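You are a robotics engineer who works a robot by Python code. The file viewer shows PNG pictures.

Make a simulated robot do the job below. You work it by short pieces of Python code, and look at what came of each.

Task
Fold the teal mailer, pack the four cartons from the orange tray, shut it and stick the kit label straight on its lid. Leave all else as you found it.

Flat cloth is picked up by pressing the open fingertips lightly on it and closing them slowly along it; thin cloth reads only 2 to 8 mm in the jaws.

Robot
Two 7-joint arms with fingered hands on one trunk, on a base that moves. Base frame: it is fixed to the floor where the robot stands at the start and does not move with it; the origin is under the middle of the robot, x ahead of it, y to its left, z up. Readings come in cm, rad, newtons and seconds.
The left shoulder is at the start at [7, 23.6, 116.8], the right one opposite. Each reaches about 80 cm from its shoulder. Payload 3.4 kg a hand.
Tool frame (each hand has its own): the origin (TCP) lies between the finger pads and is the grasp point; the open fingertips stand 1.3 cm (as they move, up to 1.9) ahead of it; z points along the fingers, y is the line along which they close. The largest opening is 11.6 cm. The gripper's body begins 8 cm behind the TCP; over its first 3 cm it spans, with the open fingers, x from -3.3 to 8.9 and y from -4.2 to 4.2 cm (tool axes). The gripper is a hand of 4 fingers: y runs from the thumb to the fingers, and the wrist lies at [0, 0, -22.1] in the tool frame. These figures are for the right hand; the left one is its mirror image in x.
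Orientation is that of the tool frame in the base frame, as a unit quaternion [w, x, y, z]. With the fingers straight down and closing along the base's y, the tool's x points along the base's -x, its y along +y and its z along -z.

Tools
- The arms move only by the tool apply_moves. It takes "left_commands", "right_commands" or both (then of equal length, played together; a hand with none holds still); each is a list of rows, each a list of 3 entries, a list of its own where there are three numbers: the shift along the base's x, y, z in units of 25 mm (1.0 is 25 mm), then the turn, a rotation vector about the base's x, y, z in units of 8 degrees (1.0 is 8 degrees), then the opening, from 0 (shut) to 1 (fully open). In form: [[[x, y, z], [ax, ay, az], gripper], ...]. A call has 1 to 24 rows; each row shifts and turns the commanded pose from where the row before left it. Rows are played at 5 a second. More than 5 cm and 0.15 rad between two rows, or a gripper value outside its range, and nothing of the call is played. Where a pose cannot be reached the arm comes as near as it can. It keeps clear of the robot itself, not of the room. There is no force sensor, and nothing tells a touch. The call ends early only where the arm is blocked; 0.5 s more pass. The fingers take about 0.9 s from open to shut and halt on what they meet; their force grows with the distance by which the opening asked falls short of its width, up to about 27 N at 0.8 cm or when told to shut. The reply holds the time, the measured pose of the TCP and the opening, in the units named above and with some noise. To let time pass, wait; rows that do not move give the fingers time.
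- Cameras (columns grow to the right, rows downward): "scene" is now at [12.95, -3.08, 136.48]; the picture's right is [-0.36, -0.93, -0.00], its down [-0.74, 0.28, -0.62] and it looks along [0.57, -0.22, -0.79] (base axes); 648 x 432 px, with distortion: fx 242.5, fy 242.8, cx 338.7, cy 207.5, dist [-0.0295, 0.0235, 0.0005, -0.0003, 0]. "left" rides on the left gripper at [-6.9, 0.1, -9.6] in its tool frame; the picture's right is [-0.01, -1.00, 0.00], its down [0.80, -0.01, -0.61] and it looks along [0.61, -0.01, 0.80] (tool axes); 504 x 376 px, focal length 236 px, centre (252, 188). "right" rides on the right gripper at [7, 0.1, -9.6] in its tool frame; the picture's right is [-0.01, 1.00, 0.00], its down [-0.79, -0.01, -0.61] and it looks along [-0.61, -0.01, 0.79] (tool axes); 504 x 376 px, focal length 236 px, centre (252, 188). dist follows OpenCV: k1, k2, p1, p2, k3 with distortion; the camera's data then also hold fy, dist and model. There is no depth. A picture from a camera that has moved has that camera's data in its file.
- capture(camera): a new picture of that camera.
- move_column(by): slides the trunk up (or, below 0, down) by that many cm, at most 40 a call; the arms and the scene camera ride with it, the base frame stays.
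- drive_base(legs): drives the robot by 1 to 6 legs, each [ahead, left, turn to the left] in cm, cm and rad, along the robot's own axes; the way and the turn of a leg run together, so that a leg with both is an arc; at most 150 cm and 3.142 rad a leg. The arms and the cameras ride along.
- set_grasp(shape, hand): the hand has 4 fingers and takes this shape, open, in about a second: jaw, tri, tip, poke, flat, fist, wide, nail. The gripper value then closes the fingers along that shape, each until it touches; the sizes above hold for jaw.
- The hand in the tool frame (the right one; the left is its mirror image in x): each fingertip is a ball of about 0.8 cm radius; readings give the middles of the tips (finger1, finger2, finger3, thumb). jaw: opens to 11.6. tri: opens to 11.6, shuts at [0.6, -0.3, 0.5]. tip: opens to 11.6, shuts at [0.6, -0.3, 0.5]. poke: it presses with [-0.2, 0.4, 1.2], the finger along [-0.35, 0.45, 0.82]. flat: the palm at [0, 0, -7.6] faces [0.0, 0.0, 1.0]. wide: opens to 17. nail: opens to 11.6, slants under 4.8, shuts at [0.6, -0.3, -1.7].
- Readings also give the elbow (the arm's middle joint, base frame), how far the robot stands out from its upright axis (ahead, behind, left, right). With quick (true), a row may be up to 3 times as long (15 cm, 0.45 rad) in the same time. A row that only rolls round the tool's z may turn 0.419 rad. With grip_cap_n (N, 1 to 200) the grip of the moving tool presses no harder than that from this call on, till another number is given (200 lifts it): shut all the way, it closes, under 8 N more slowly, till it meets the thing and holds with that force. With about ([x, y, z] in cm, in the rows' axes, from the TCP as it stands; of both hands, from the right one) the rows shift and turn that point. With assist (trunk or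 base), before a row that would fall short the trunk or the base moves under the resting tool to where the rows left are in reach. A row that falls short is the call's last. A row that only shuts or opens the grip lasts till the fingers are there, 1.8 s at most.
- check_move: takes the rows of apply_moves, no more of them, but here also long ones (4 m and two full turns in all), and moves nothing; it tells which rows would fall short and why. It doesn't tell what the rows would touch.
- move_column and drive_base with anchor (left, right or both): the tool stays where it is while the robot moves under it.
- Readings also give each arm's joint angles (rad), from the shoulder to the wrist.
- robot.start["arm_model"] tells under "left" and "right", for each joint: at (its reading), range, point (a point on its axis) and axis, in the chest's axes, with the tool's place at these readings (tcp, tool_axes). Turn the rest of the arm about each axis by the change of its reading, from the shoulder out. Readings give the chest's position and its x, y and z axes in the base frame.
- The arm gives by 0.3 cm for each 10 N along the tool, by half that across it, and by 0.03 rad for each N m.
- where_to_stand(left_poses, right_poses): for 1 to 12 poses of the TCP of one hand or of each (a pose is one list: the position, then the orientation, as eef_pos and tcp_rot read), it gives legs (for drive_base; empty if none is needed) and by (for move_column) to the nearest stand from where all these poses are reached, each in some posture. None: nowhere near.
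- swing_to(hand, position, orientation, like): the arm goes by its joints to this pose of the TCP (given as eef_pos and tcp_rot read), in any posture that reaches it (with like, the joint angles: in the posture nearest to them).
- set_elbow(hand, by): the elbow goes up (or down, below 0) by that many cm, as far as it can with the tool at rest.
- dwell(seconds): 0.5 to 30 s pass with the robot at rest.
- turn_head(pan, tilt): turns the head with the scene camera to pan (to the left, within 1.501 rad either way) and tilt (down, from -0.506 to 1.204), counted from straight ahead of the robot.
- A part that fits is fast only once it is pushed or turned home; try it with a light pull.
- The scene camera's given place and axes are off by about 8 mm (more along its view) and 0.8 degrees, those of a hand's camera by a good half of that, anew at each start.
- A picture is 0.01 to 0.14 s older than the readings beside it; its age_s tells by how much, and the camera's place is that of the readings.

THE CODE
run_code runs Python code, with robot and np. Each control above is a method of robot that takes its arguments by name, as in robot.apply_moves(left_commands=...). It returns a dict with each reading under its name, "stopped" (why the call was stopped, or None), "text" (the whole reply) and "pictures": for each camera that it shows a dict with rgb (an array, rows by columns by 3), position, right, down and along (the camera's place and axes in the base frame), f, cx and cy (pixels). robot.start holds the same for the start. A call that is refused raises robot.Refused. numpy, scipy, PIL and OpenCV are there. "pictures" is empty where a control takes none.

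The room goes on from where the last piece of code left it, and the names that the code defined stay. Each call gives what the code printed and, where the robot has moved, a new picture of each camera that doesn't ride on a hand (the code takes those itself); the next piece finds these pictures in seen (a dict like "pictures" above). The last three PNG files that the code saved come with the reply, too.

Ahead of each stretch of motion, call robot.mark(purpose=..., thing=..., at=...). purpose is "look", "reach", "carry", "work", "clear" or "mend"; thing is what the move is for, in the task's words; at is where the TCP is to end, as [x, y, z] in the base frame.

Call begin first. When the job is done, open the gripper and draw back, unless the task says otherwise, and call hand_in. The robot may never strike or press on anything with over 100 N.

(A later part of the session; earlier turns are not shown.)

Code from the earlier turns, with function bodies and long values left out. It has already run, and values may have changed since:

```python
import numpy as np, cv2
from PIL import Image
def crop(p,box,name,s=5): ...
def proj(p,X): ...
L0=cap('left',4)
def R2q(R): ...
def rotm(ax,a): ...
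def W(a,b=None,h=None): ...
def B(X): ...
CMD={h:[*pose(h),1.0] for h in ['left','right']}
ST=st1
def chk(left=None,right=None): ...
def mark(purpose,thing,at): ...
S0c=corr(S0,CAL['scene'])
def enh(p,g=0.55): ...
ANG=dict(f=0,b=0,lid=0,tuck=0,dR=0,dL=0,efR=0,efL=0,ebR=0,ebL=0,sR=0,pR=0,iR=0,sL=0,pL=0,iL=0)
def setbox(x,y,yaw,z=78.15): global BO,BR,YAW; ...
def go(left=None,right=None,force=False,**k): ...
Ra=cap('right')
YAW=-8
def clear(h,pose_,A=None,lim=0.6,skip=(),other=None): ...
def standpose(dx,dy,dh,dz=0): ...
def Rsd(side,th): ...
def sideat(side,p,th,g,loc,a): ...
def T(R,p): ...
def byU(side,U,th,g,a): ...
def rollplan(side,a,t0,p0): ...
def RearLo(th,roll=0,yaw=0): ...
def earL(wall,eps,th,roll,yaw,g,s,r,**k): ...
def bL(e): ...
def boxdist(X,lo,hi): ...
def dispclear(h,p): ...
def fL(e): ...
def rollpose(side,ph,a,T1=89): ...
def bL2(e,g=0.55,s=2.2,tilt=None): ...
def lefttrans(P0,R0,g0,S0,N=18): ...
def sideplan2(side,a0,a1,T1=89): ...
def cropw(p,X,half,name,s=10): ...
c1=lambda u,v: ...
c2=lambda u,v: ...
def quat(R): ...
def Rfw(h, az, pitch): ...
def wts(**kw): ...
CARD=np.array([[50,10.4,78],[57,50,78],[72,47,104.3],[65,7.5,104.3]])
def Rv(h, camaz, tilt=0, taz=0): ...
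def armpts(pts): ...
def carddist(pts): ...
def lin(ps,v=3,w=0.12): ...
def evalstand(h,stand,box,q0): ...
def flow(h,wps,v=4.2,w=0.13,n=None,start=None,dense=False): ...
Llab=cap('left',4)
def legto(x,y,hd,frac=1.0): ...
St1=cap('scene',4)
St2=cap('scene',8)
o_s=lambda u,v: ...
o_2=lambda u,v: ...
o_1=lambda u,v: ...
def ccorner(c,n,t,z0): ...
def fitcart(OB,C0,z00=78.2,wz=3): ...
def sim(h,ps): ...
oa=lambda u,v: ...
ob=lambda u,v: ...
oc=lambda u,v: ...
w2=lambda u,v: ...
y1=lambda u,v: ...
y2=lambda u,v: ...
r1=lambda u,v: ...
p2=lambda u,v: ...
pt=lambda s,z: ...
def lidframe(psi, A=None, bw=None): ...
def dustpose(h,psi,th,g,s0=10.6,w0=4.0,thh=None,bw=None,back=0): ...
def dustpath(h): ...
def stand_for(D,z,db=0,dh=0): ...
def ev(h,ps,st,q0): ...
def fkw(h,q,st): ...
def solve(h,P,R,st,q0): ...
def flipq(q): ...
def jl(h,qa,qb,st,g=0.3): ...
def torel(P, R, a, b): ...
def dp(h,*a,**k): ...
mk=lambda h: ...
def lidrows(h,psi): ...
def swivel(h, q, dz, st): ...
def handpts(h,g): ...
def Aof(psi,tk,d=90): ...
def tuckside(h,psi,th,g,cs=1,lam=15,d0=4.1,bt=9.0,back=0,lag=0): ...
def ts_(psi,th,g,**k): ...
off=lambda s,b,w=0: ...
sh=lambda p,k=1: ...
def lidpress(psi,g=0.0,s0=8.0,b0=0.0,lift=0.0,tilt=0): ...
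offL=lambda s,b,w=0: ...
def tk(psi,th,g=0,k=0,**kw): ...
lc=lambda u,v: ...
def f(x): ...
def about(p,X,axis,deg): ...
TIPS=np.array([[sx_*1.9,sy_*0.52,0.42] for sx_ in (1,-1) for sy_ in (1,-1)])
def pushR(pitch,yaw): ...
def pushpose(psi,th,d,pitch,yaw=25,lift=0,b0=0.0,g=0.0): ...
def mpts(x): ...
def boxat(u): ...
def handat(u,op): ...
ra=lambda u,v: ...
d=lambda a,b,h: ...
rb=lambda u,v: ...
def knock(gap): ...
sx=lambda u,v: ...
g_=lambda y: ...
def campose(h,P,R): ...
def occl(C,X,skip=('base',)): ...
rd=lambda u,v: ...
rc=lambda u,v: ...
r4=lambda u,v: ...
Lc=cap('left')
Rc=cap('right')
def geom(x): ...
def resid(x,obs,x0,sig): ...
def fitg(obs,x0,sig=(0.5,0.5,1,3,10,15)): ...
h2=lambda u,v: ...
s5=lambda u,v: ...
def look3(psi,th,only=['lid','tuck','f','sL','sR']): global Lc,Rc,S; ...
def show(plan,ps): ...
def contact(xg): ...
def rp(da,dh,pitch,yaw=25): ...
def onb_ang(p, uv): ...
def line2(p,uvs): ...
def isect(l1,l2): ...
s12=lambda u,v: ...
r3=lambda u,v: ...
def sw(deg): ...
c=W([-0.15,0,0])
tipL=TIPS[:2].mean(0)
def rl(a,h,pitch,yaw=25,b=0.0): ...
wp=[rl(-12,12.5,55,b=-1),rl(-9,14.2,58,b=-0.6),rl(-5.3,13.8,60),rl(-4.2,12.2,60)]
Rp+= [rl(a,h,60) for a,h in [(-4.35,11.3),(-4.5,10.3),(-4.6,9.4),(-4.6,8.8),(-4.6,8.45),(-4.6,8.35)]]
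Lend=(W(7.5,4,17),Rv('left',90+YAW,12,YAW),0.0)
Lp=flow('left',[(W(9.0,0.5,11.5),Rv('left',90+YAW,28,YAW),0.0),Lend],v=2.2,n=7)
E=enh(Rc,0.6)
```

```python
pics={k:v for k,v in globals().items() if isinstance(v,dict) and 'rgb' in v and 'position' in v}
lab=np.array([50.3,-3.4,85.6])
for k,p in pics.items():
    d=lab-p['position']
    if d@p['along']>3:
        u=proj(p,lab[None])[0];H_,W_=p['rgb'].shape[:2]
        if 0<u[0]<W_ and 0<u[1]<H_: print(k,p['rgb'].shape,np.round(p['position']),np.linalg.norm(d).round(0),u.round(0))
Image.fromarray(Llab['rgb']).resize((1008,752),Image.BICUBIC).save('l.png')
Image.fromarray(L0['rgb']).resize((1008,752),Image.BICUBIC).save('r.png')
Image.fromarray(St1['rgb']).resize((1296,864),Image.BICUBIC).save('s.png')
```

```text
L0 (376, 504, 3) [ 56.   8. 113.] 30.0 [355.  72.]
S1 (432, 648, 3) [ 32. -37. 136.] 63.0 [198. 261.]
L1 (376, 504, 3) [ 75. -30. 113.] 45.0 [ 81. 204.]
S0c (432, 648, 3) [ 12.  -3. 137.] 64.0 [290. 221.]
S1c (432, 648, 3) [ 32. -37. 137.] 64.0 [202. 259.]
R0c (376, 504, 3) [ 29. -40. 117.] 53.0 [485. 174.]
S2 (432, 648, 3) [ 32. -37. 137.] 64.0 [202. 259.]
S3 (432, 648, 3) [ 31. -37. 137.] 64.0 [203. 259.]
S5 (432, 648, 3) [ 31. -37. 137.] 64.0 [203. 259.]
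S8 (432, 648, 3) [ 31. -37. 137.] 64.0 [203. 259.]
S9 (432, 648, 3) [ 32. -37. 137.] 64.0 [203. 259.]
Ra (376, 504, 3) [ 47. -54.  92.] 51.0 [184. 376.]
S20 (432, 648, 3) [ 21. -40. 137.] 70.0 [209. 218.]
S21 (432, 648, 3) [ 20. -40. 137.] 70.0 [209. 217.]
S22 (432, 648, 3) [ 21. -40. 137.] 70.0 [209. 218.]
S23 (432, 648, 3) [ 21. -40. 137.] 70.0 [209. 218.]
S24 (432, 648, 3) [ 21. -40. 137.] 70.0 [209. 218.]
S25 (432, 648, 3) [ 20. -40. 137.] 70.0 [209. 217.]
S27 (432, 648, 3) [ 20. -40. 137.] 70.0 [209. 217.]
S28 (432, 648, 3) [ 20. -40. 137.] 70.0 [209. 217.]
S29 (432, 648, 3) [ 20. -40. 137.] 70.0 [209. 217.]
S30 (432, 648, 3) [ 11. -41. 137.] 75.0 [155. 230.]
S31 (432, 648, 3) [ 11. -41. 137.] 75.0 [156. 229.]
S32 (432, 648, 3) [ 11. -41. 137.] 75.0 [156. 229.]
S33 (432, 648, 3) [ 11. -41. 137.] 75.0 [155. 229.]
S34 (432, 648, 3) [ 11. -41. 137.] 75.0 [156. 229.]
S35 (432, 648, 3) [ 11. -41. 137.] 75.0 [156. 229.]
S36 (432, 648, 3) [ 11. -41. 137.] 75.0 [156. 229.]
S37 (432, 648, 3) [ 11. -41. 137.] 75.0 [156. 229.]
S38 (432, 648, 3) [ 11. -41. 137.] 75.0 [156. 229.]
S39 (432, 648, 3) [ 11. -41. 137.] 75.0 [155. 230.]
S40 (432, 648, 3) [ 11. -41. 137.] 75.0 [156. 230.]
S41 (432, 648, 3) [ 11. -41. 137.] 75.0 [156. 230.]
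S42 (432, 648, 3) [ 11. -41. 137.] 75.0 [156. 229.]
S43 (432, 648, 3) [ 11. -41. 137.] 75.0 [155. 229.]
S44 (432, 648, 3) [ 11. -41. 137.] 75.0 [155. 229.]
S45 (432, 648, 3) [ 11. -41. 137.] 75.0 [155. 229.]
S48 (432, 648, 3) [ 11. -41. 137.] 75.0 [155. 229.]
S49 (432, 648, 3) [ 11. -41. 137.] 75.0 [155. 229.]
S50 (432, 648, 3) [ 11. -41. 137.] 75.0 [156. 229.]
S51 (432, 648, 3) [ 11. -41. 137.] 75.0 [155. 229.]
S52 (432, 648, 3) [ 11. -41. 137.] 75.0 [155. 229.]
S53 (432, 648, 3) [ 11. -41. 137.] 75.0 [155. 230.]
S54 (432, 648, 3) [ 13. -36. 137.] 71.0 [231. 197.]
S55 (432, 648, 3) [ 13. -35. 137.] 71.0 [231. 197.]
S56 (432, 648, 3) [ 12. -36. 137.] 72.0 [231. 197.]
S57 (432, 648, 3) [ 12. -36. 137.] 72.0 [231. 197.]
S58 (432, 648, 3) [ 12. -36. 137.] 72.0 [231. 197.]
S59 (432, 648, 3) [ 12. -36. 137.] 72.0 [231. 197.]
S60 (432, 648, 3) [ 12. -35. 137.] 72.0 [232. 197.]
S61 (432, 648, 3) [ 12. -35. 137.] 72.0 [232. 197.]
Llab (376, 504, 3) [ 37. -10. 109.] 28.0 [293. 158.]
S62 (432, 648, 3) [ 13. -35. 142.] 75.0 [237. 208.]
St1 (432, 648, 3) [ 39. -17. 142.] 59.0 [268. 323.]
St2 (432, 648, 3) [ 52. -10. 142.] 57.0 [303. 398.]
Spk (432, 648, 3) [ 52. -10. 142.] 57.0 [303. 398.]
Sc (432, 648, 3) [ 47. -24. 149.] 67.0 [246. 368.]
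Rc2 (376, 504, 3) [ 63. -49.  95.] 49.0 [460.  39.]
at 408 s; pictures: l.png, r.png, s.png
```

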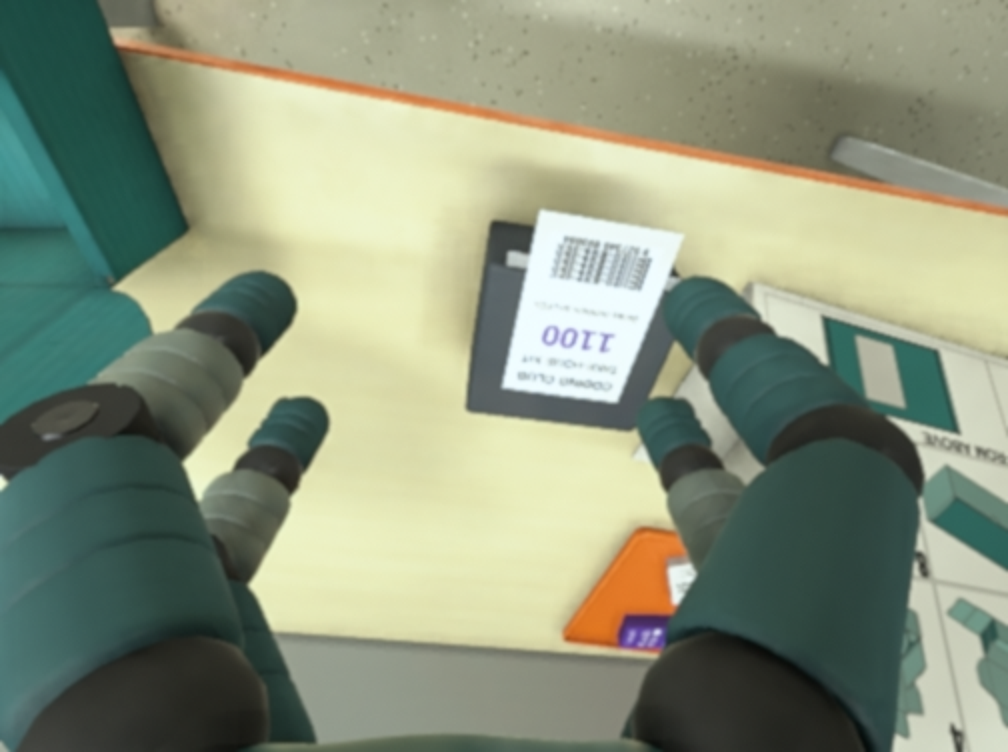

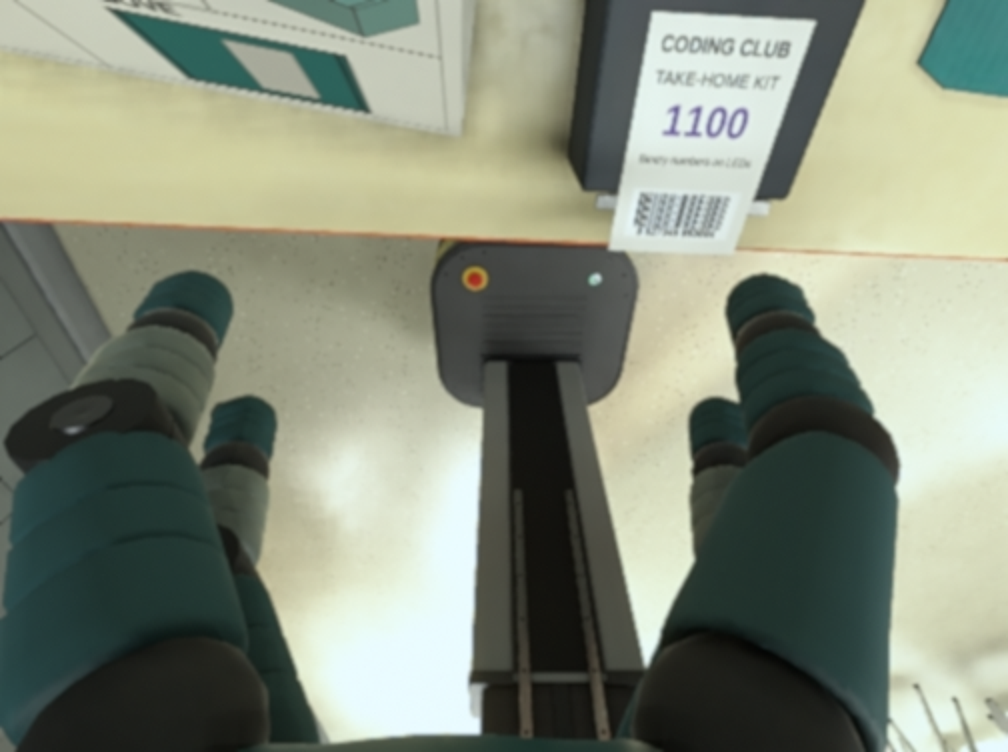

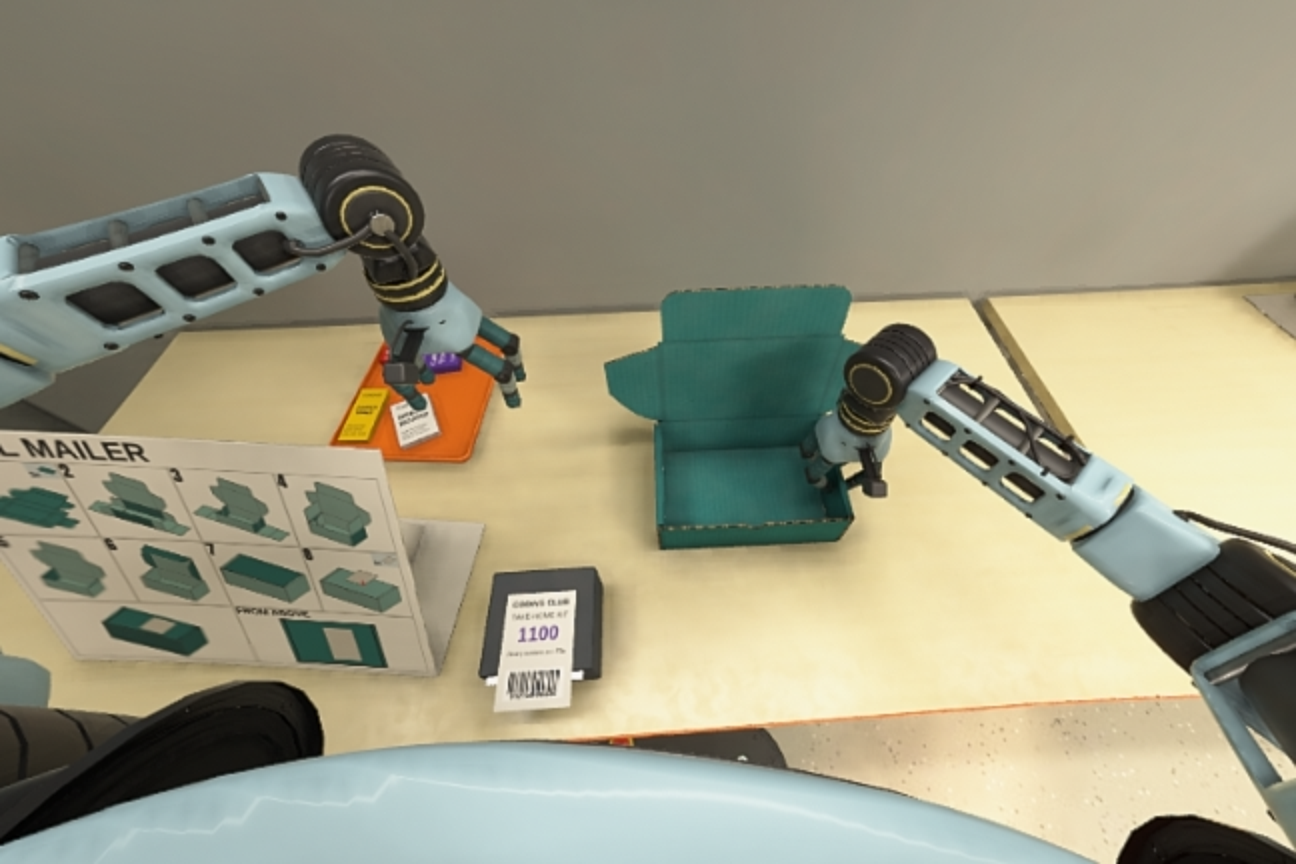

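```python
crop(St1,(100,250,250,350),'s.png',8)
crop(Llab,(220,85,370,230),'l.png',7)
best=[]
for k,p in pics.items():
    c=np.array([55,14,90.]);d=c-p['position']
    if d@p['along']>3:
        u=proj(p,c[None])[0];H_,W_=p['rgb'].shape[:2]
        if 0<u[0]<W_ and 0<u[1]<H_: best.append((round(float(np.linalg.norm(d))),k,np.round(p['position']).tolist(),u.round(0).tolist()))
print(sorted(best)[:12])
crop(Ra,(100,280,300,376),'r.png',6)
```

```text
[(24, 'L0', [56.0, 8.0, 113.0], [171.0, 17.0]), (36, 'Llab', [37.0, -10.0, 109.0], [432.0, 227.0]), (58, 'Spk', [52.0, -10.0, 142.0], [196.0, 390.0]), (58, 'St2', [52.0, -10.0, 142.0], [196.0, 391.0]), (62, 'Rc3', [65.0, -47.0, 99.0], [457.0, 193.0]), (63, 'St1', [39.0, -17.0, 142.0], [180.0, 304.0]), (64, 'Rc2', [63.0, -49.0, 95.0], [432.0, 106.0]), (66, 'S0c', [12.0, -3.0, 137.0], [212.0, 216.0]), (71, 'Sc', [47.0, -24.0, 149.0], [162.0, 345.0]), (72, 'S1', [32.0, -37.0, 136.0], [123.0, 226.0]), (73, 'S1c', [32.0, -37.0, 137.0], [130.0, 224.0]), (73, 'S2', [32.0, -37.0, 137.0], [130.0, 224.0])]
at 408 s; pictures: s.png, l.png, r.png
```

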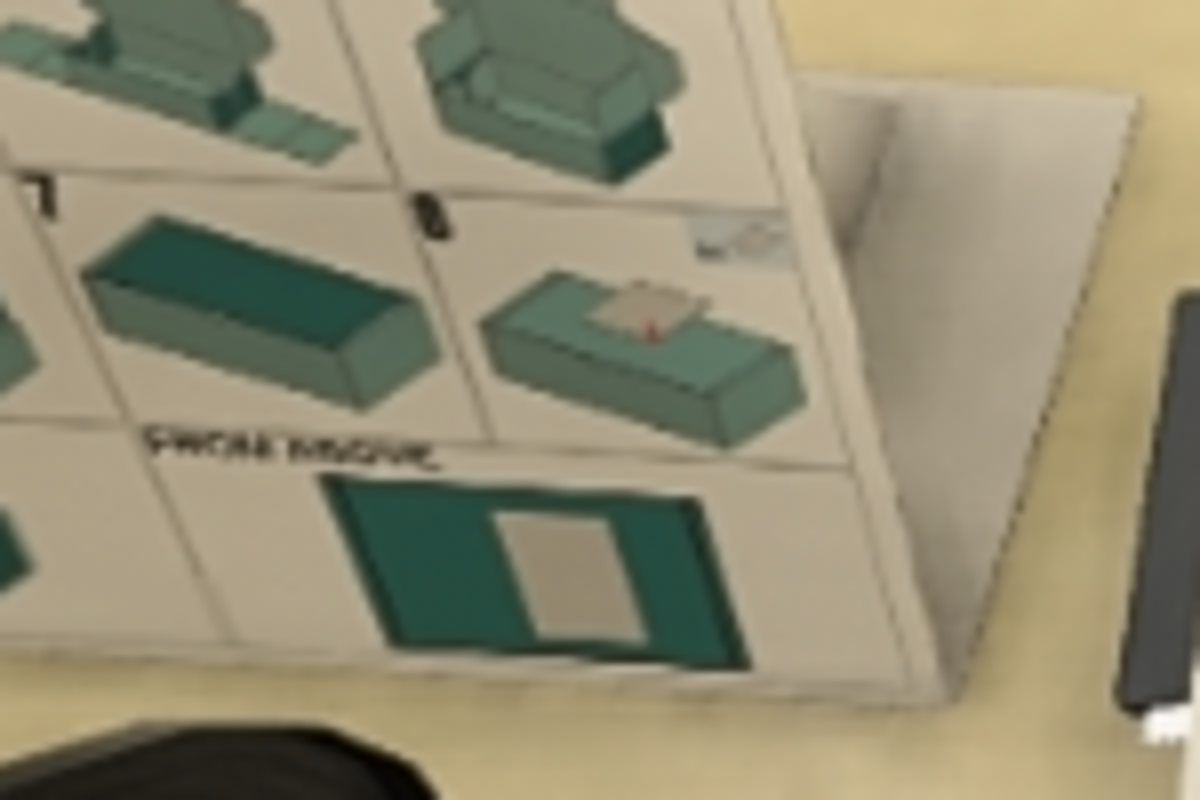

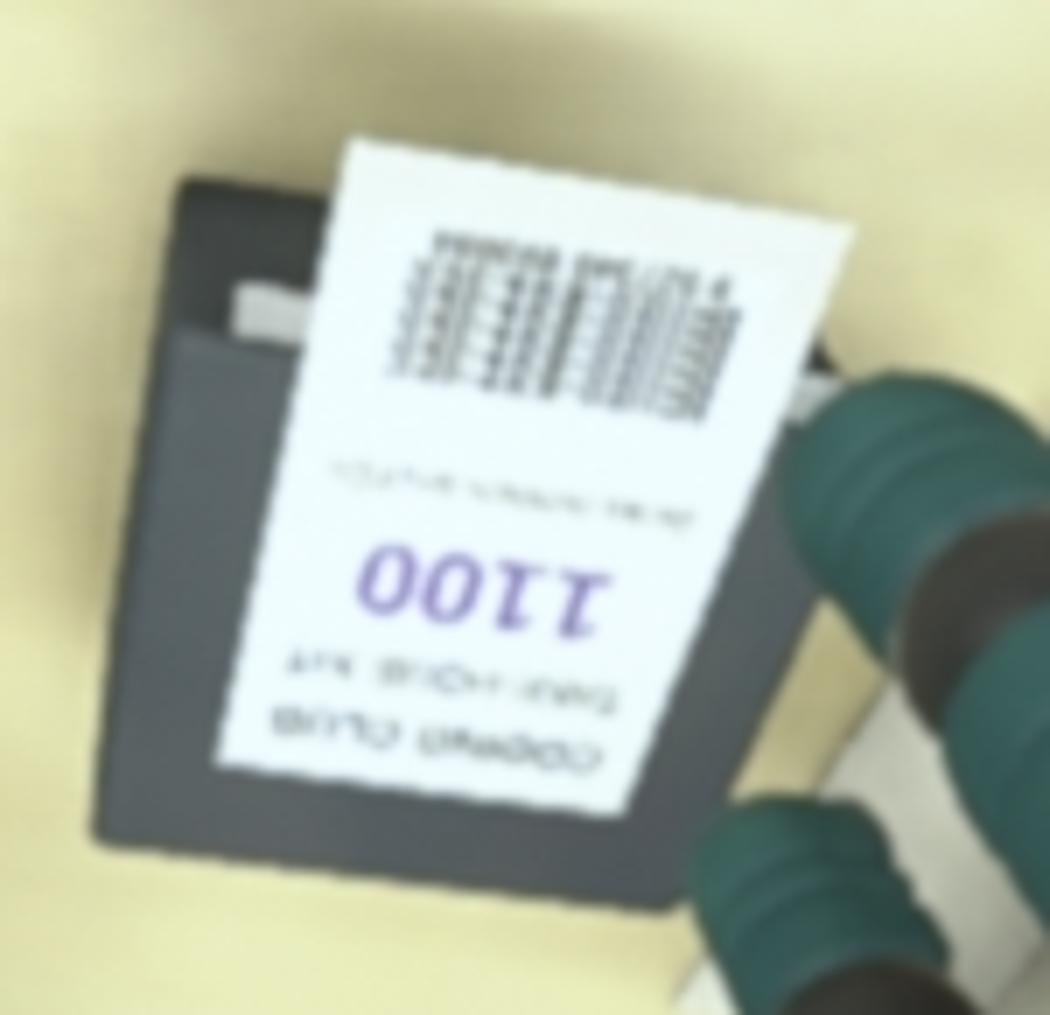

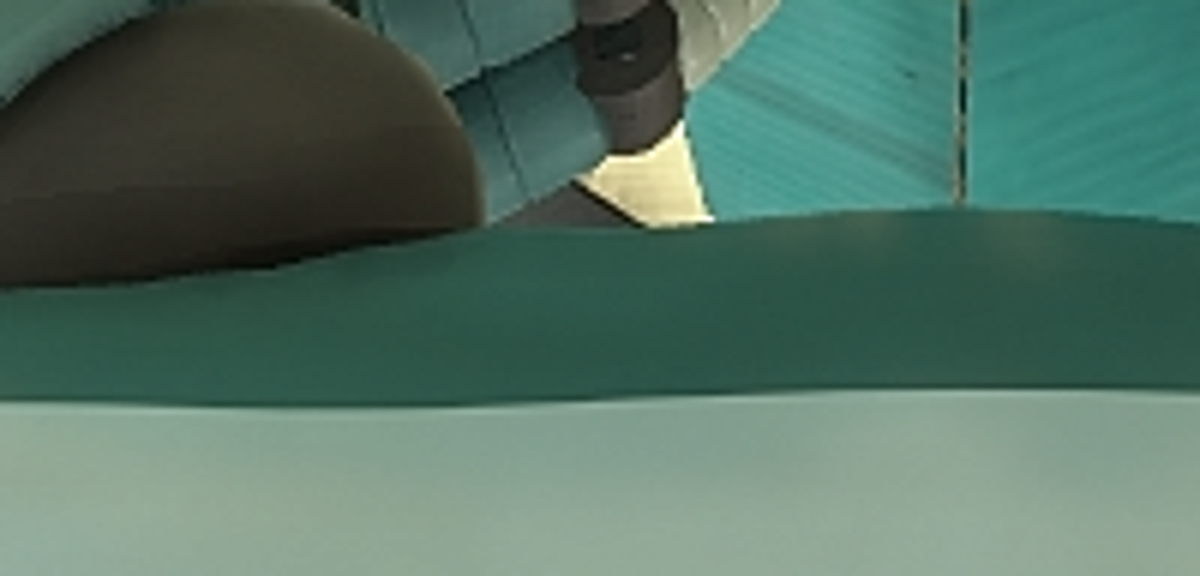

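```python
import cv2
crop(L0,(30,0,240,80),'r.png',6)
crop(Llab,(390,130,504,260),'l.png',8)
crop(St2,(150,370,290,432),'s.png',8)
```

```text
at 408 s; pictures: r.png, l.png, s.png
```

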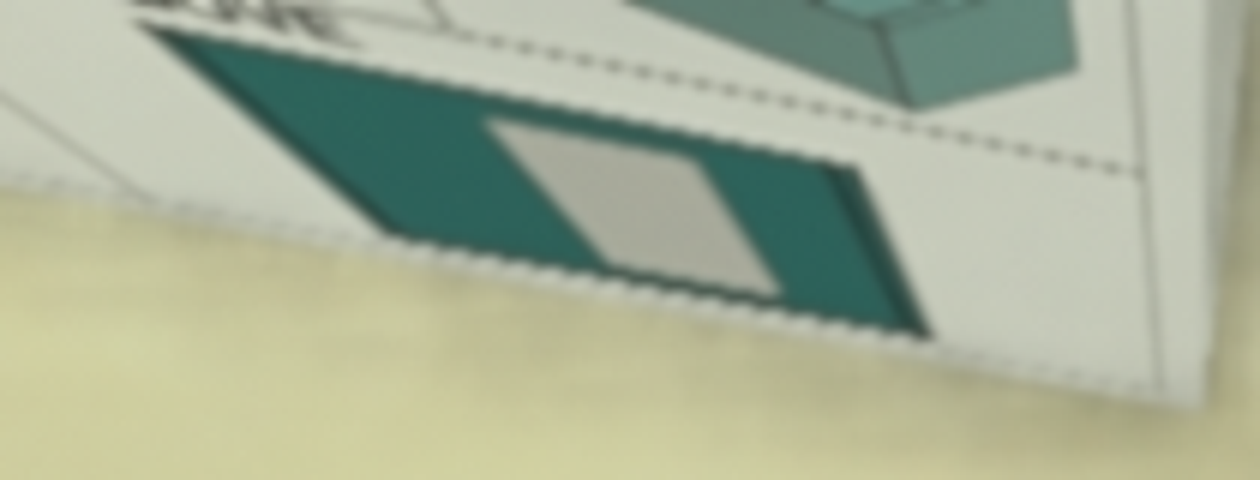

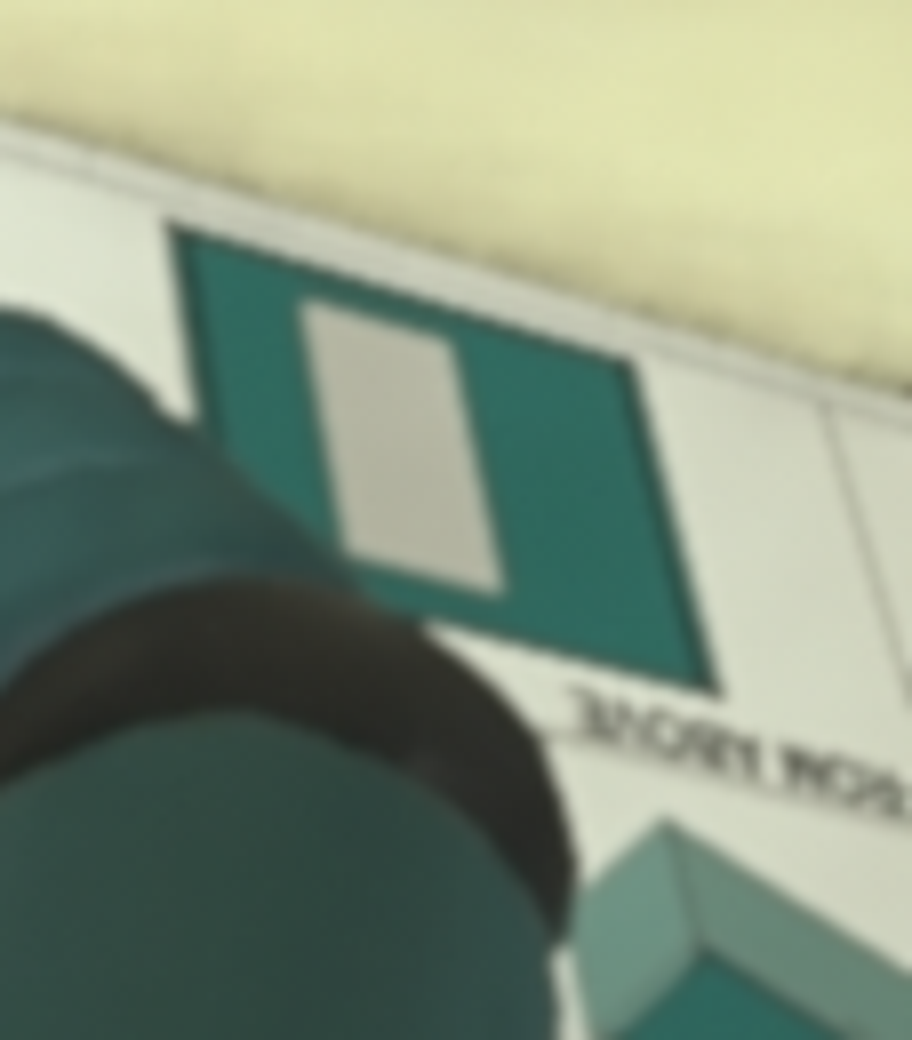

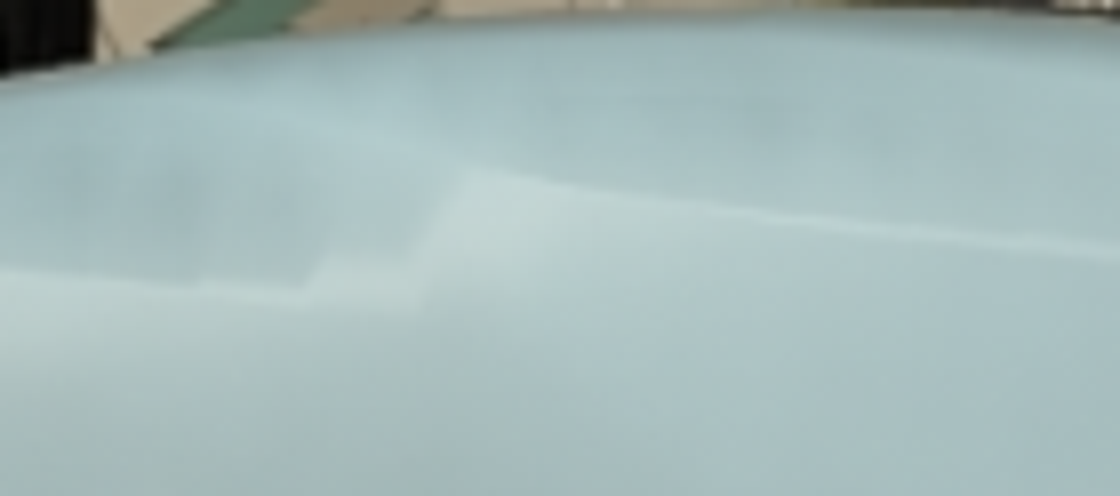

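```python
dst=np.float32([[12.25,7.8],[-12.25,7.8],[-12.25,-7.8],[12.25,-7.8]])  # (b,a): back-left, back-right, front-right, front-left
for nm,box,labp in [('L0',[(135,20),(858,166),(934,340),(388,233)],[(482,116),(695,159),(785,296),(608,261)]),
                    ('St1',[(320,476),(698,499),(752,671),(390,645)],[(494,512),(608,519),(650,643),(537,637)])]:
    Hm=cv2.getPerspectiveTransform(np.float32(box),dst);q=cv2.perspectiveTransform(np.float32(labp)[None],Hm)[0];print(nm,q.round(2).tolist(),'centre',q.mean(0).round(2))
# Llab: one corner hidden -> intersect the lines
def li(p1,p2,p3,p4):
    l1=np.cross([*p1,1],[*p2,1]);l2=np.cross([*p3,1],[*p4,1]);x=np.cross(l1,l2);return x[:2]/x[2]
br=li((166,220),(195,415),(722,697),(425,622))
Hm=cv2.getPerspectiveTransform(np.float32([(722,697),br,(166,220),(634,362)]),dst);q=cv2.perspectiveTransform(np.float32([(505,597),(343,553),(299,299),(452,342)])[None],Hm)[0];print('Llab',q.round(2).tolist(),q.mean(0).round(2))
```

```text
L0 [[1.6100000143051147, 5.809999942779541], [-5.940000057220459, 5.789999961853027], [-5.96999979019165, -5.960000038146973], [1.7599999904632568, -5.929999828338623]] centre [-2.13 -0.07]
St1 [[1.4500000476837158, 5.510000228881836], [-5.960000038146973, 5.519999980926514], [-5.949999809265137, -5.789999961853027], [1.6799999475479126, -5.980000019073486]] centre [-2.2  -0.18]
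Llab [[1.7300000190734863, 5.769999980926514], [-6.110000133514404, 5.679999828338623], [-6.019999980926514, -5.809999942779541], [1.8600000143051147, -5.940000057220459]] [-2.14 -0.08]
at 408 s; pictures: none, as the robot has not moved
```

```python
def rect_card(p,name,s=28):
    C=np.array(CARD,float);u=C[0]-C[1];Wd=np.linalg.norm(u);u/=Wd;v=C[0]-C[3];v-=u*(v@u);Hd=np.linalg.norm(v);v/=Hd
    O=C[0]-u*Wd-v*Hd
    gx,gy=np.meshgrid(np.arange(-1,Wd+2,1/s),np.arange(-1,Hd+1,1/s))
    X=O+gx[...,None]*u+gy[...,None]*v;uv=proj(p,X.reshape(-1,3)).reshape(*gx.shape,2).astype(np.float32)
    Image.fromarray(cv2.remap(enh(p,0.8)['rgb'],uv[...,0],uv[...,1],cv2.INTER_CUBIC)).save(name)
rect_card(St1,'s.png');rect_card(S0c,'r.png');rect_card(Llab,'l.png')
```

```text
at 408 s; pictures: s.png, r.png, l.png
```

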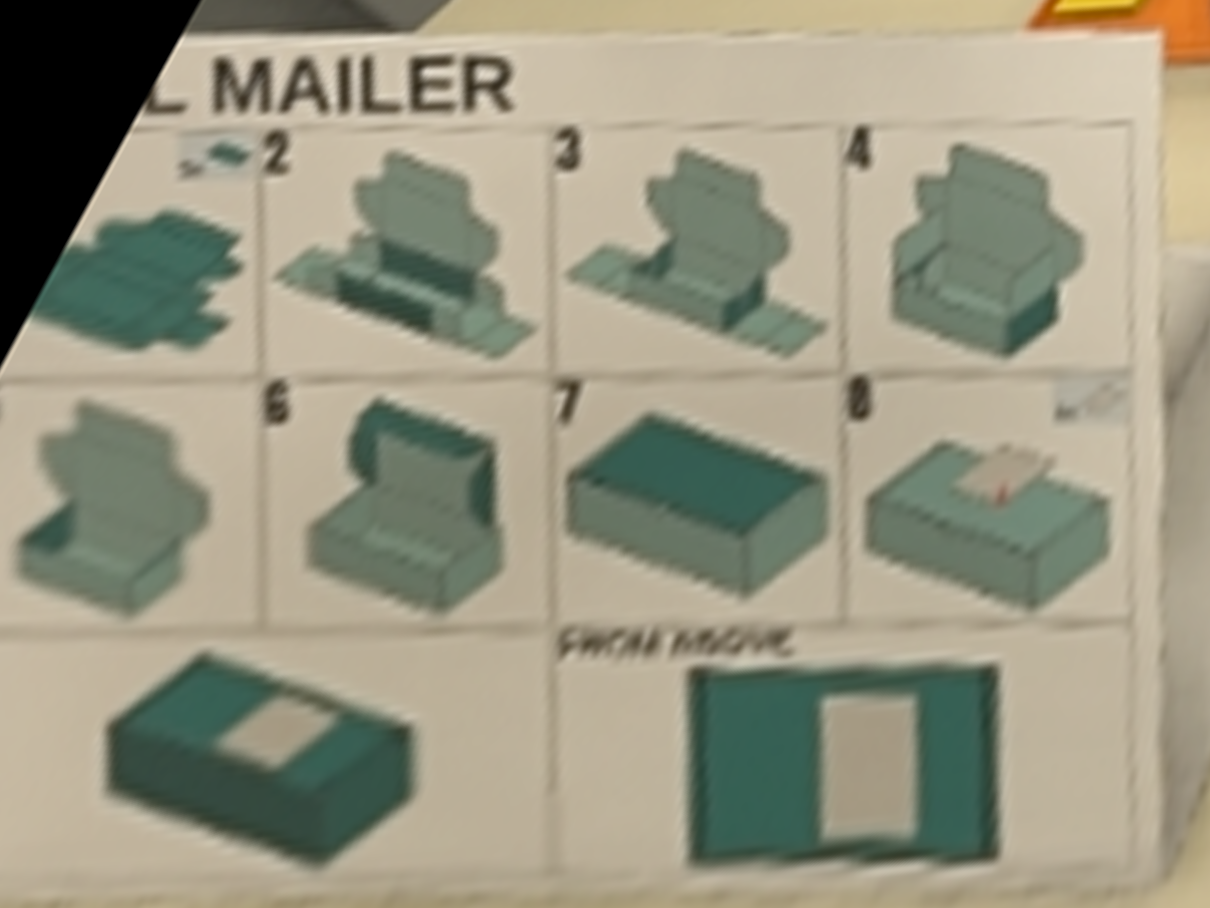

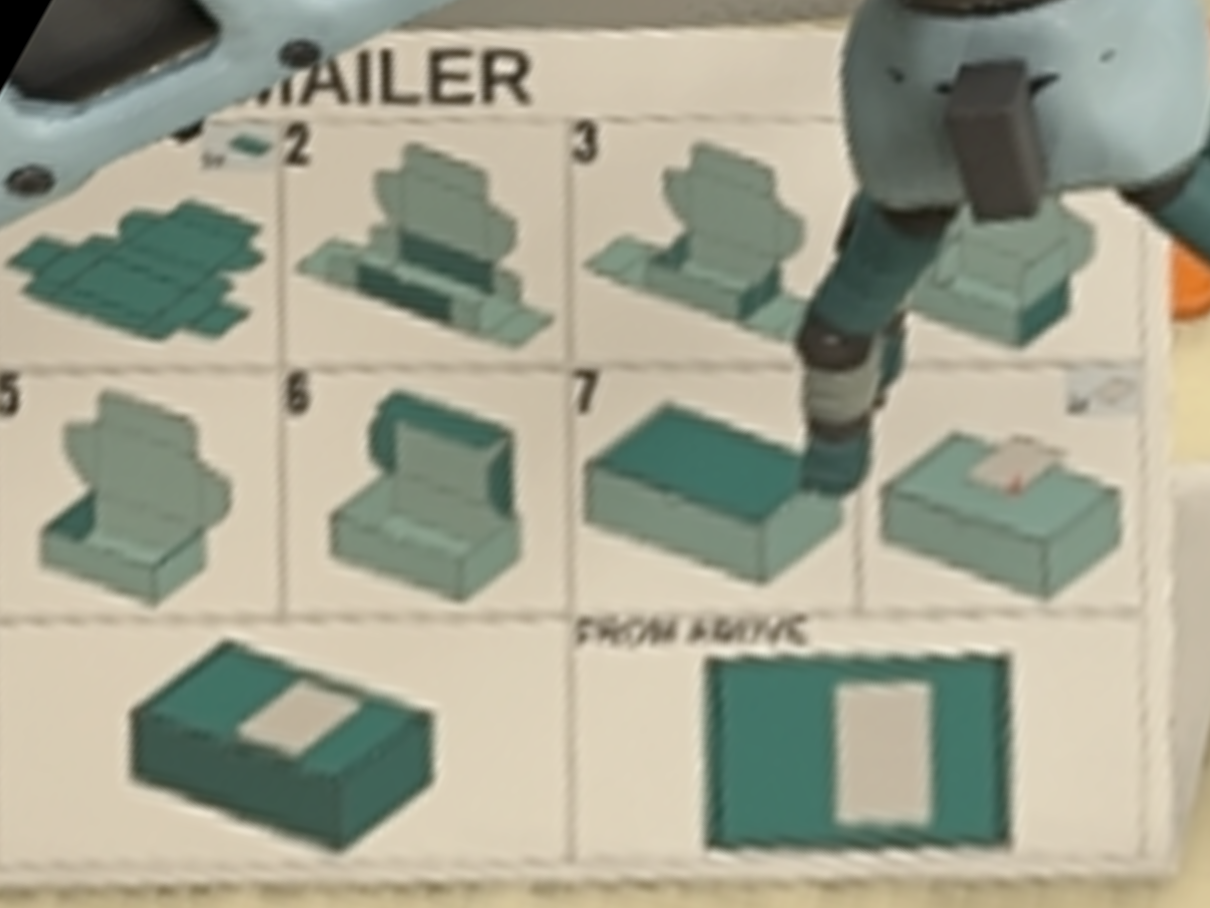

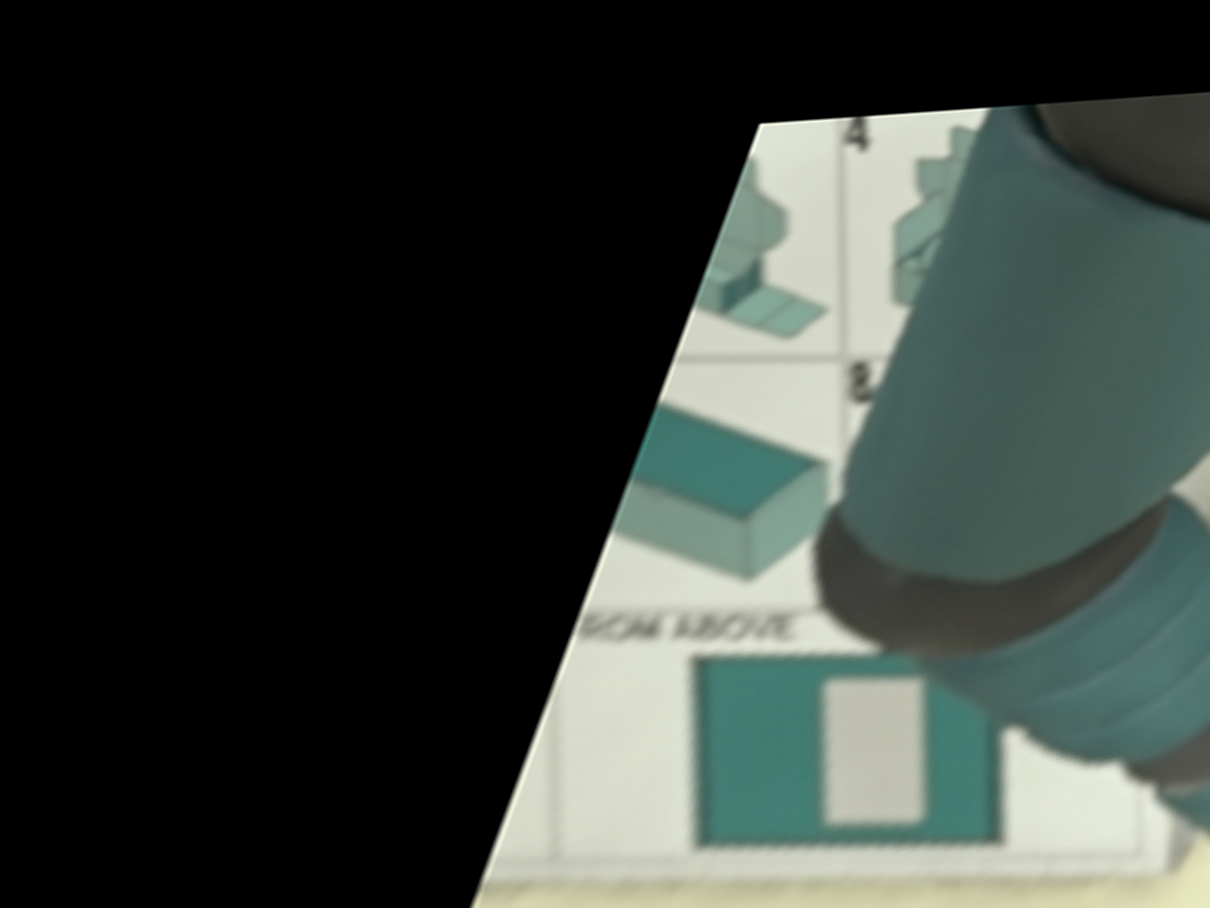

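```python
RNG=np.array(robot.start['arm_model']['left']['range']);RNGR=np.array(robot.start['arm_model']['right']['range'])
def marg(h,q): 
    r=RNG if h=='left' else RNGR;return float(np.min(np.minimum(q-r[:,0],r[:,1]-q)))
Rlab=lambda az,pit:Rv('left',90+az,90-pit,az)
Pg=np.array([45.1,-3.2,85.45]);Rg=Rlab(-1.5,0)
Pp=W(-5.3,-2.1,11.2);Rp_=Rlab(YAW,15)
rng=np.random.default_rng(0)
def sols(h,P,R,st,n=14):
    out=[];r=RNG if h=='left' else RNGR
    for i in range(n):
        q0=r[:,0]+(r[:,1]-r[:,0])*(0.1+0.8*rng.random(7));q,e,pts=solve(h,P,R,st,q0)
        if e<0.05: out.append((round(marg(h,q),2),q.round(2).tolist(),pts[3].round(0).tolist(),round(carddist(pts),1)))
    return sorted(out,reverse=True)
import time;t0=time.time()
for st in ([8,-18,117,0],[14,-22,117,0],[14,-22,129,0]):
    print(st)
    for s_ in sols('left',Pg,Rg,st,8)[:4]: print('  ',s_)
print(time.time()-t0)
```

```text
[8, -18, 117, 0]
   (0.41, [0.36, 0.88, -1.68, 2.11, -1.3, -1.52, -1.22], [21.0, 25.0, 98.0], np.float64(26.3))
   (0.41, [-0.28, 0.77, -1.0, 2.11, -1.56, -1.12, -1.28], [10.0, 23.0, 96.0], np.float64(26.3))
   (0.28, [-0.88, -0.05, -0.25, 2.1, 0.27, 0.35, 2.66], [-4.0, 4.0, 97.0], np.float64(26.3))
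   (0.04, [-0.93, -0.36, -0.11, 2.1, -0.64, 0.41, -2.86], [-4.0, -4.0, 100.0], np.float64(26.3))
[14, -22, 117, 0]
   (0.34, [0.14, 1.04, -1.65, 2.18, -1.5, -1.55, -1.14], [23.0, 24.0, 101.0], np.float64(26.3))
   (0.34, [-0.03, 1.03, -1.47, 2.18, -1.55, -1.47, -1.14], [21.0, 24.0, 101.0], np.float64(26.3))
   (0.0, [2.97, 2.12, 1.83, 2.18, 1.55, 1.4, 2.0], [19.0, 24.0, 100.0], np.float64(26.3))
   (0.0, [-1.12, -0.16, -0.08, 2.18, 2.86, -0.51, 0.1], [-2.0, -3.0, 103.0], np.float64(26.3))
[14, -22, 129, 0]
   (0.71, [-0.28, 0.71, -1.14, 1.63, -1.79, -1.3, -0.84], [16.0, 18.0, 107.0], np.float64(26.3))
   (0.42, [0.15, 0.76, -1.7, 1.63, 1.66, 1.58, 2.28], [24.0, 19.0, 107.0], np.float64(26.3))
   (0.08, [-0.81, -0.3, 0.13, 1.63, -0.47, 0.81, -2.92], [4.0, -6.0, 109.0], np.float64(26.3))
   (0.0, [-0.79, -0.4, 0.22, 1.63, 2.5, -0.86, 0.33], [5.0, -8.0, 109.0], np.float64(26.3))
2.3441689014434814
at 408 s; pictures: none, as the robot has not moved
```

```python
def pressR(a,b,h,pitch,yaw):
    R=pushR(pitch,yaw);return (W(a,b,h)-R@tipL,R,0.0)
res=[]
for x in (16,20,24,28):
  for y in (-26,-20):
    for hd in (-0.15,0.05,0.25):
      for z in (129,):
        st=[x,y,z,hd]
        q,e,pts=solve('left',Pg,Rg,st,[0.0,0.75,-1.45,1.7,-1.7,-1.45,-0.85])
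        path=[(Pg+[0,0,4],Rg,0),(Pg+[8,-8,10],Rlab(-5,4),0),(Pg+[20,-16,11],Rlab(-10,10),0),(Pp+[0,0,3],Rp_,0),(Pp,Rp_,0)]
        Q,E_,C,EL=ev('left',flow('left',path,start=(Pg,Rg,0),n=8),st,q)
        pr=pressR(4.5,-2.1,9.2,45,50);qr,er,ptr=solve('right',pr[0],pr[1],st,ST['right_q'])
        print(st,'g',round(e,2),round(marg('left',q),2),q.round(1),pts[3].round(0),'| carry',E_.max().round(2),C.min().round(1),Q[-1].round(1),'| right',round(er,2),qr[3].round(2))
```

```text
[16, -26, 129, -0.15] g 0.0 0.35 [-0.2  0.9 -1.4  1.6 -1.6 -1.7 -0.8] [ 26.  16. 110.] | carry 0.0 17.0 [ 0.5  0.5 -1.2  1.3 -0.8 -0.7 -1.3] | right 8.24 0.2
[16, -26, 129, 0.05] g 0.0 0.56 [-0.1  0.9 -1.5  1.6 -1.7 -1.4 -0.8] [ 20.  17. 109.] | carry 0.0 19.5 [ 0.7  0.2 -1.3  1.  -0.9 -0.6 -1.3] | right 3.19 0.2
[16, -26, 129, 0.25] g 0.0 0.76 [ 0.1  0.8 -1.5  1.6 -1.7 -1.2 -0.8] [ 14.  16. 108.] | carry 0.01 22.3 [ 0.8 -0.2 -1.4  0.6 -1.2 -0.4 -1. ] | right 0.0 0.66
[16, -20, 129, -0.15] g 0.0 0.38 [-0.2  0.7 -1.4  1.6 -1.6 -1.6 -0.9] [ 25.  19. 107.] | carry 0.0 16.3 [ 0.6  0.3 -1.2  1.2 -0.9 -0.7 -1.4] | right 6.76 0.2
[16, -20, 129, 0.05] g 0.0 0.57 [-0.1  0.7 -1.5  1.6 -1.7 -1.4 -0.9] [ 20.  19. 106.] | carry 0.0 19.3 [ 0.7 -0.  -1.2  0.8 -1.  -0.6 -1.3] | right 1.73 0.2
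[16, -20, 129, 0.25] g 0.0 0.75 [ 0.1  0.6 -1.5  1.6 -1.7 -1.3 -0.9] [ 15.  19. 105.] | carry 1.16 22.4 [ 0.8 -0.4 -1.6  0.3 -1.1 -0.4 -0.9] | right 0.0 0.8
[20, -26, 129, -0.15] g 0.0 0.27 [-0.2  0.8 -1.5  1.6 -1.6 -1.7 -0.8] [ 29.  16. 109.] | carry 0.0 15.2 [ 0.5  0.5 -1.2  1.5 -0.9 -0.8 -1.4] | right 4.28 0.2
[20, -26, 129, 0.05] g 0.0 0.48 [-0.1  0.9 -1.5  1.6 -1.7 -1.5 -0.8] [ 23.  17. 109.] | carry 0.0 17.7 [ 0.6  0.3 -1.3  1.2 -0.9 -0.7 -1.4] | right 0.0 0.5
[20, -26, 129, 0.25] g 0.0 0.68 [ 0.   0.8 -1.5  1.6 -1.8 -1.3 -0.8] [ 17.  16. 108.] | carry 0.0 20.3 [ 0.6 -0.  -1.3  1.  -1.  -0.5 -1.3] | right 0.0 1.04
[20, -20, 129, -0.15] g 0.0 0.3 [-0.2  0.7 -1.5  1.6 -1.7 -1.7 -0.9] [ 28.  19. 107.] | carry 0.0 14.5 [ 0.5  0.3 -1.2  1.3 -0.9 -0.8 -1.4] | right 2.69 0.2
[20, -20, 129, 0.05] g 0.0 0.49 [-0.1  0.7 -1.5  1.6 -1.7 -1.5 -0.9] [ 22.  19. 106.] | carry 0.0 17.3 [ 0.6  0.1 -1.2  1.1 -0.9 -0.7 -1.4] | right 0.0 0.72
[20, -20, 129, 0.25] g 0.0 0.68 [-0.   0.7 -1.5  1.6 -1.7 -1.3 -0.9] [ 17.  19. 106.] | carry 0.0 20.2 [ 0.6 -0.2 -1.3  0.7 -1.1 -0.5 -1.3] | right 0.0 1.13
[24, -26, 129, -0.15] g 0.0 0.2 [-0.3  0.8 -1.5  1.6 -1.7 -1.8 -0.7] [ 31.  15. 109.] | carry 0.0 13.6 [ 0.4  0.6 -1.2  1.6 -0.9 -0.9 -1.4] | right 0.3 0.2
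[24, -26, 129, 0.05] g 0.0 0.4 [-0.2  0.9 -1.5  1.6 -1.7 -1.6 -0.8] [ 25.  17. 109.] | carry 0.0 16.0 [ 0.5  0.3 -1.3  1.4 -0.9 -0.7 -1.4] | right 0.0 0.96
[24, -26, 129, 0.25] g 0.0 0.6 [-0.1  0.9 -1.6  1.6 -1.8 -1.4 -0.8] [ 19.  17. 109.] | carry 0.0 18.7 [ 0.5  0.1 -1.3  1.2 -0.9 -0.6 -1.4] | right 0.0 1.29
[24, -20, 129, -0.15] g 0.0 0.23 [-0.3  0.7 -1.5  1.6 -1.7 -1.8 -0.9] [ 30.  18. 107.] | carry 0.0 12.9 [ 0.4  0.4 -1.2  1.5 -0.9 -0.9 -1.5] | right 0.0 0.59
[24, -20, 129, 0.05] g 0.0 0.41 [-0.2  0.7 -1.5  1.6 -1.8 -1.6 -0.9] [ 25.  19. 107.] | carry 0.0 15.6 [ 0.5  0.1 -1.2  1.3 -1.  -0.7 -1.5] | right 0.0 1.07
[24, -20, 129, 0.25] g 0.0 0.6 [-0.1  0.7 -1.6  1.6 -1.8 -1.4 -0.9] [ 19.  19. 106.] | carry 0.0 18.5 [ 0.5 -0.1 -1.3  1.  -1.  -0.6 -1.4] | right 0.0 1.37
[28, -26, 129, -0.15] g 0.0 0.12 [-0.4  0.8 -1.5  1.5 -1.7 -1.9 -0.7] [ 33.  14. 109.] | carry 0.0 12.2 [ 0.3  0.6 -1.2  1.7 -0.9 -0.9 -1.4] | right 0.0 0.86
[28, -26, 129, 0.05] g 0.0 0.31 [-0.2  0.8 -1.6  1.6 -1.8 -1.7 -0.8] [ 28.  16. 109.] | carry 0.0 14.6 [ 0.4  0.4 -1.3  1.5 -0.9 -0.8 -1.5] | right 0.0 1.22
[28, -26, 129, 0.25] g 0.0 0.52 [-0.1  0.9 -1.6  1.6 -1.8 -1.5 -0.8] [ 22.  16. 109.] | carry 0.0 17.2 [ 0.5  0.2 -1.3  1.4 -0.9 -0.7 -1.5] | right 0.0 1.49
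[28, -20, 129, -0.15] g 0.0 0.16 [-0.3  0.6 -1.5  1.5 -1.8 -1.9 -0.9] [ 32.  17. 107.] | carry 0.0 11.6 [ 0.3  0.4 -1.2  1.6 -1.  -1.  -1.5] | right 0.0 1.0
[28, -20, 129, 0.05] g 0.0 0.33 [-0.2  0.7 -1.6  1.5 -1.8 -1.7 -0.9] [ 27.  19. 107.] | carry 0.0 14.2 [ 0.4  0.2 -1.2  1.4 -1.  -0.8 -1.5] | right 0.0 1.32
[28, -20, 129, 0.25] g 0.0 0.52 [-0.1  0.7 -1.6  1.6 -1.8 -1.5 -0.9] [ 22.  19. 107.] | carry 0.0 16.9 [ 0.4 -0.  -1.3  1.2 -1.  -0.7 -1.5] | right 0.0 1.56
at 408 s; pictures: none, as the robot has not moved
```

```python
PQ=lambda P,R:[float(x) for x in P]+R2q(R)
print(wts(left_poses=[PQ(Pg-[5,0,0],Rg),PQ(Pg,Rg)]))
print(wts(left_poses=[PQ(Pg-[5,0,0],Rg),PQ(Pg,Rg),PQ(Pp,Rp_)]))
stN=[25,-22,128.9,0.15];st0=standpose(0,0,0)
def before(P,R):
    M=rotm([0,0,1],st0[3]-stN[3]);return (np.array(st0[:3])+M@(np.array(P)-stN[:3]),M@R)
I1=(np.array([43.,-5,99]),Rlab(0,28))
Pb,Rb=before(*I1);print(Pb.round(1))
wl=[(W(2,4,24),Rv('left',90+YAW,24,YAW),0.1),(Pb,Rb,0.3)]
Lp=flow('left',wl,v=4.4,w=0.14)
Q,E_,C,EL=ev('left',Lp,st0,ST['left_q']);print(len(Lp));print(Q.round(2));print(E_.round(2),C.round(1));print(EL.round(0))
I1r=(np.array([76.,-38,101]),pushR(66,50));Pbr,Rbr=before(*I1r);print(Pbr.round(1))
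wr=[(CMD['right'][0]+[0,0,3],CMD['right'][1],0.0),(CMD['right'][0]+[0,-7,9],CMD['right'][1],0.0),(Pbr,Rbr,0.0)]
Rp=flow('right',wr,v=3.5,n=len(Lp))
Qr,Er,Cr,ELr=ev('right',Rp,st0,ST['right_q']);print(Qr[-1].round(2),Er.max())
for l,r_ in zip(Lp,Rp): print(clear('left',l,Aof(90,90),lim=3,other=r_)[:2],end=' ')
chk(left=Lp,right=Rp)
```

```text
(35.1, -22.6, -0.15, -10.0)
(np.float64(34.0), np.float64(-30.0), -0.15, -10.0)
[ 57.2 -11.7  99. ]
11
[[ 1.64  0.45 -2.    1.45  1.47 -1.03 -2.17]
 [ 1.74  0.55 -2.01  1.69  1.35 -1.05 -2.01]
 [ 1.79  0.67 -2.03  1.97  1.13 -1.07 -1.78]
 [ 1.77  0.76 -2.06  2.21  0.87 -1.13 -1.57]
 [ 1.73  0.82 -2.11  2.41  0.62 -1.23 -1.41]
 [ 1.72  0.74 -2.18  2.51  0.51 -1.41 -1.23]
 [ 1.72  0.29 -2.35  2.51  0.52 -1.78 -0.76]
 [ 1.71 -0.22 -2.57  2.51  0.64 -2.01 -0.19]
 [ 1.67 -0.4  -2.55  2.51  0.84 -2.01 -0.01]
 [ 1.59 -0.4  -2.47  2.51  0.96 -2.01 -0.  ]
 [ 1.55 -0.4  -2.45  2.51  0.99 -2.01  0.  ]]
[0.   0.   0.   0.   0.   1.51 4.14 4.46 4.54 5.87 6.65] [25.5 27.  27.  24.4 21.8 21.3 23.7 25.2 26.6 28.6 29.3]
[[ 72.   5. 130.]
 [ 71.   8. 132.]
 [ 70.  11. 133.]
 [ 69.  14. 132.]
 [ 68.  15. 131.]
 [ 69.  13. 131.]
 [ 73.   2. 131.]
 [ 70. -11. 130.]
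 [ 68. -16. 129.]
 [ 68. -16. 127.]
 [ 68. -16. 126.]]
[ 79.1 -52.9 101. ]
[ 0.82  1.17 -0.99  2.07  1.14 -1.2  -1.22] 0.0005249784548579268
[(3.28, 'fino+', 'other'), (3.36, 'palm', 'other')] [(1.18, 'palm', 'other'), (1.38, 'fino+', 'other')] [(1.22, 'fino+', 'other'), (1.3, 'blk', 'other')] [(3.63, 'tipo+', 'other'), (3.71, 'blk', 'other')] [] [] [] [] [] [] [] check: left hand would fall short: row 6, 7, 8, 9, 10, 11 (row 6: joint 4 at its end (1 is at the shoulder); short by 1.8 cm and 0.035 rad; the last pose is in reach with the trunk moved by 5.0 cm; with assist the robot looks for a place from which the rows are in reach)
left fingertips at the last pose, as now bent (base frame): [[57.8, -9.9, 98.4], [56.7, -13.6, 98.4], [57.1, -13.7, 99.2], [58.1, -10.1, 99.2]]
right fingertips at the last pose, as now bent (base frame): [[77.3, -53.0, 99.9], [80.6, -51.8, 101.5], [80.9, -52.7, 101.6], [77.6, -53.8, 100.0]]
at 408 s; pictures: scene
```

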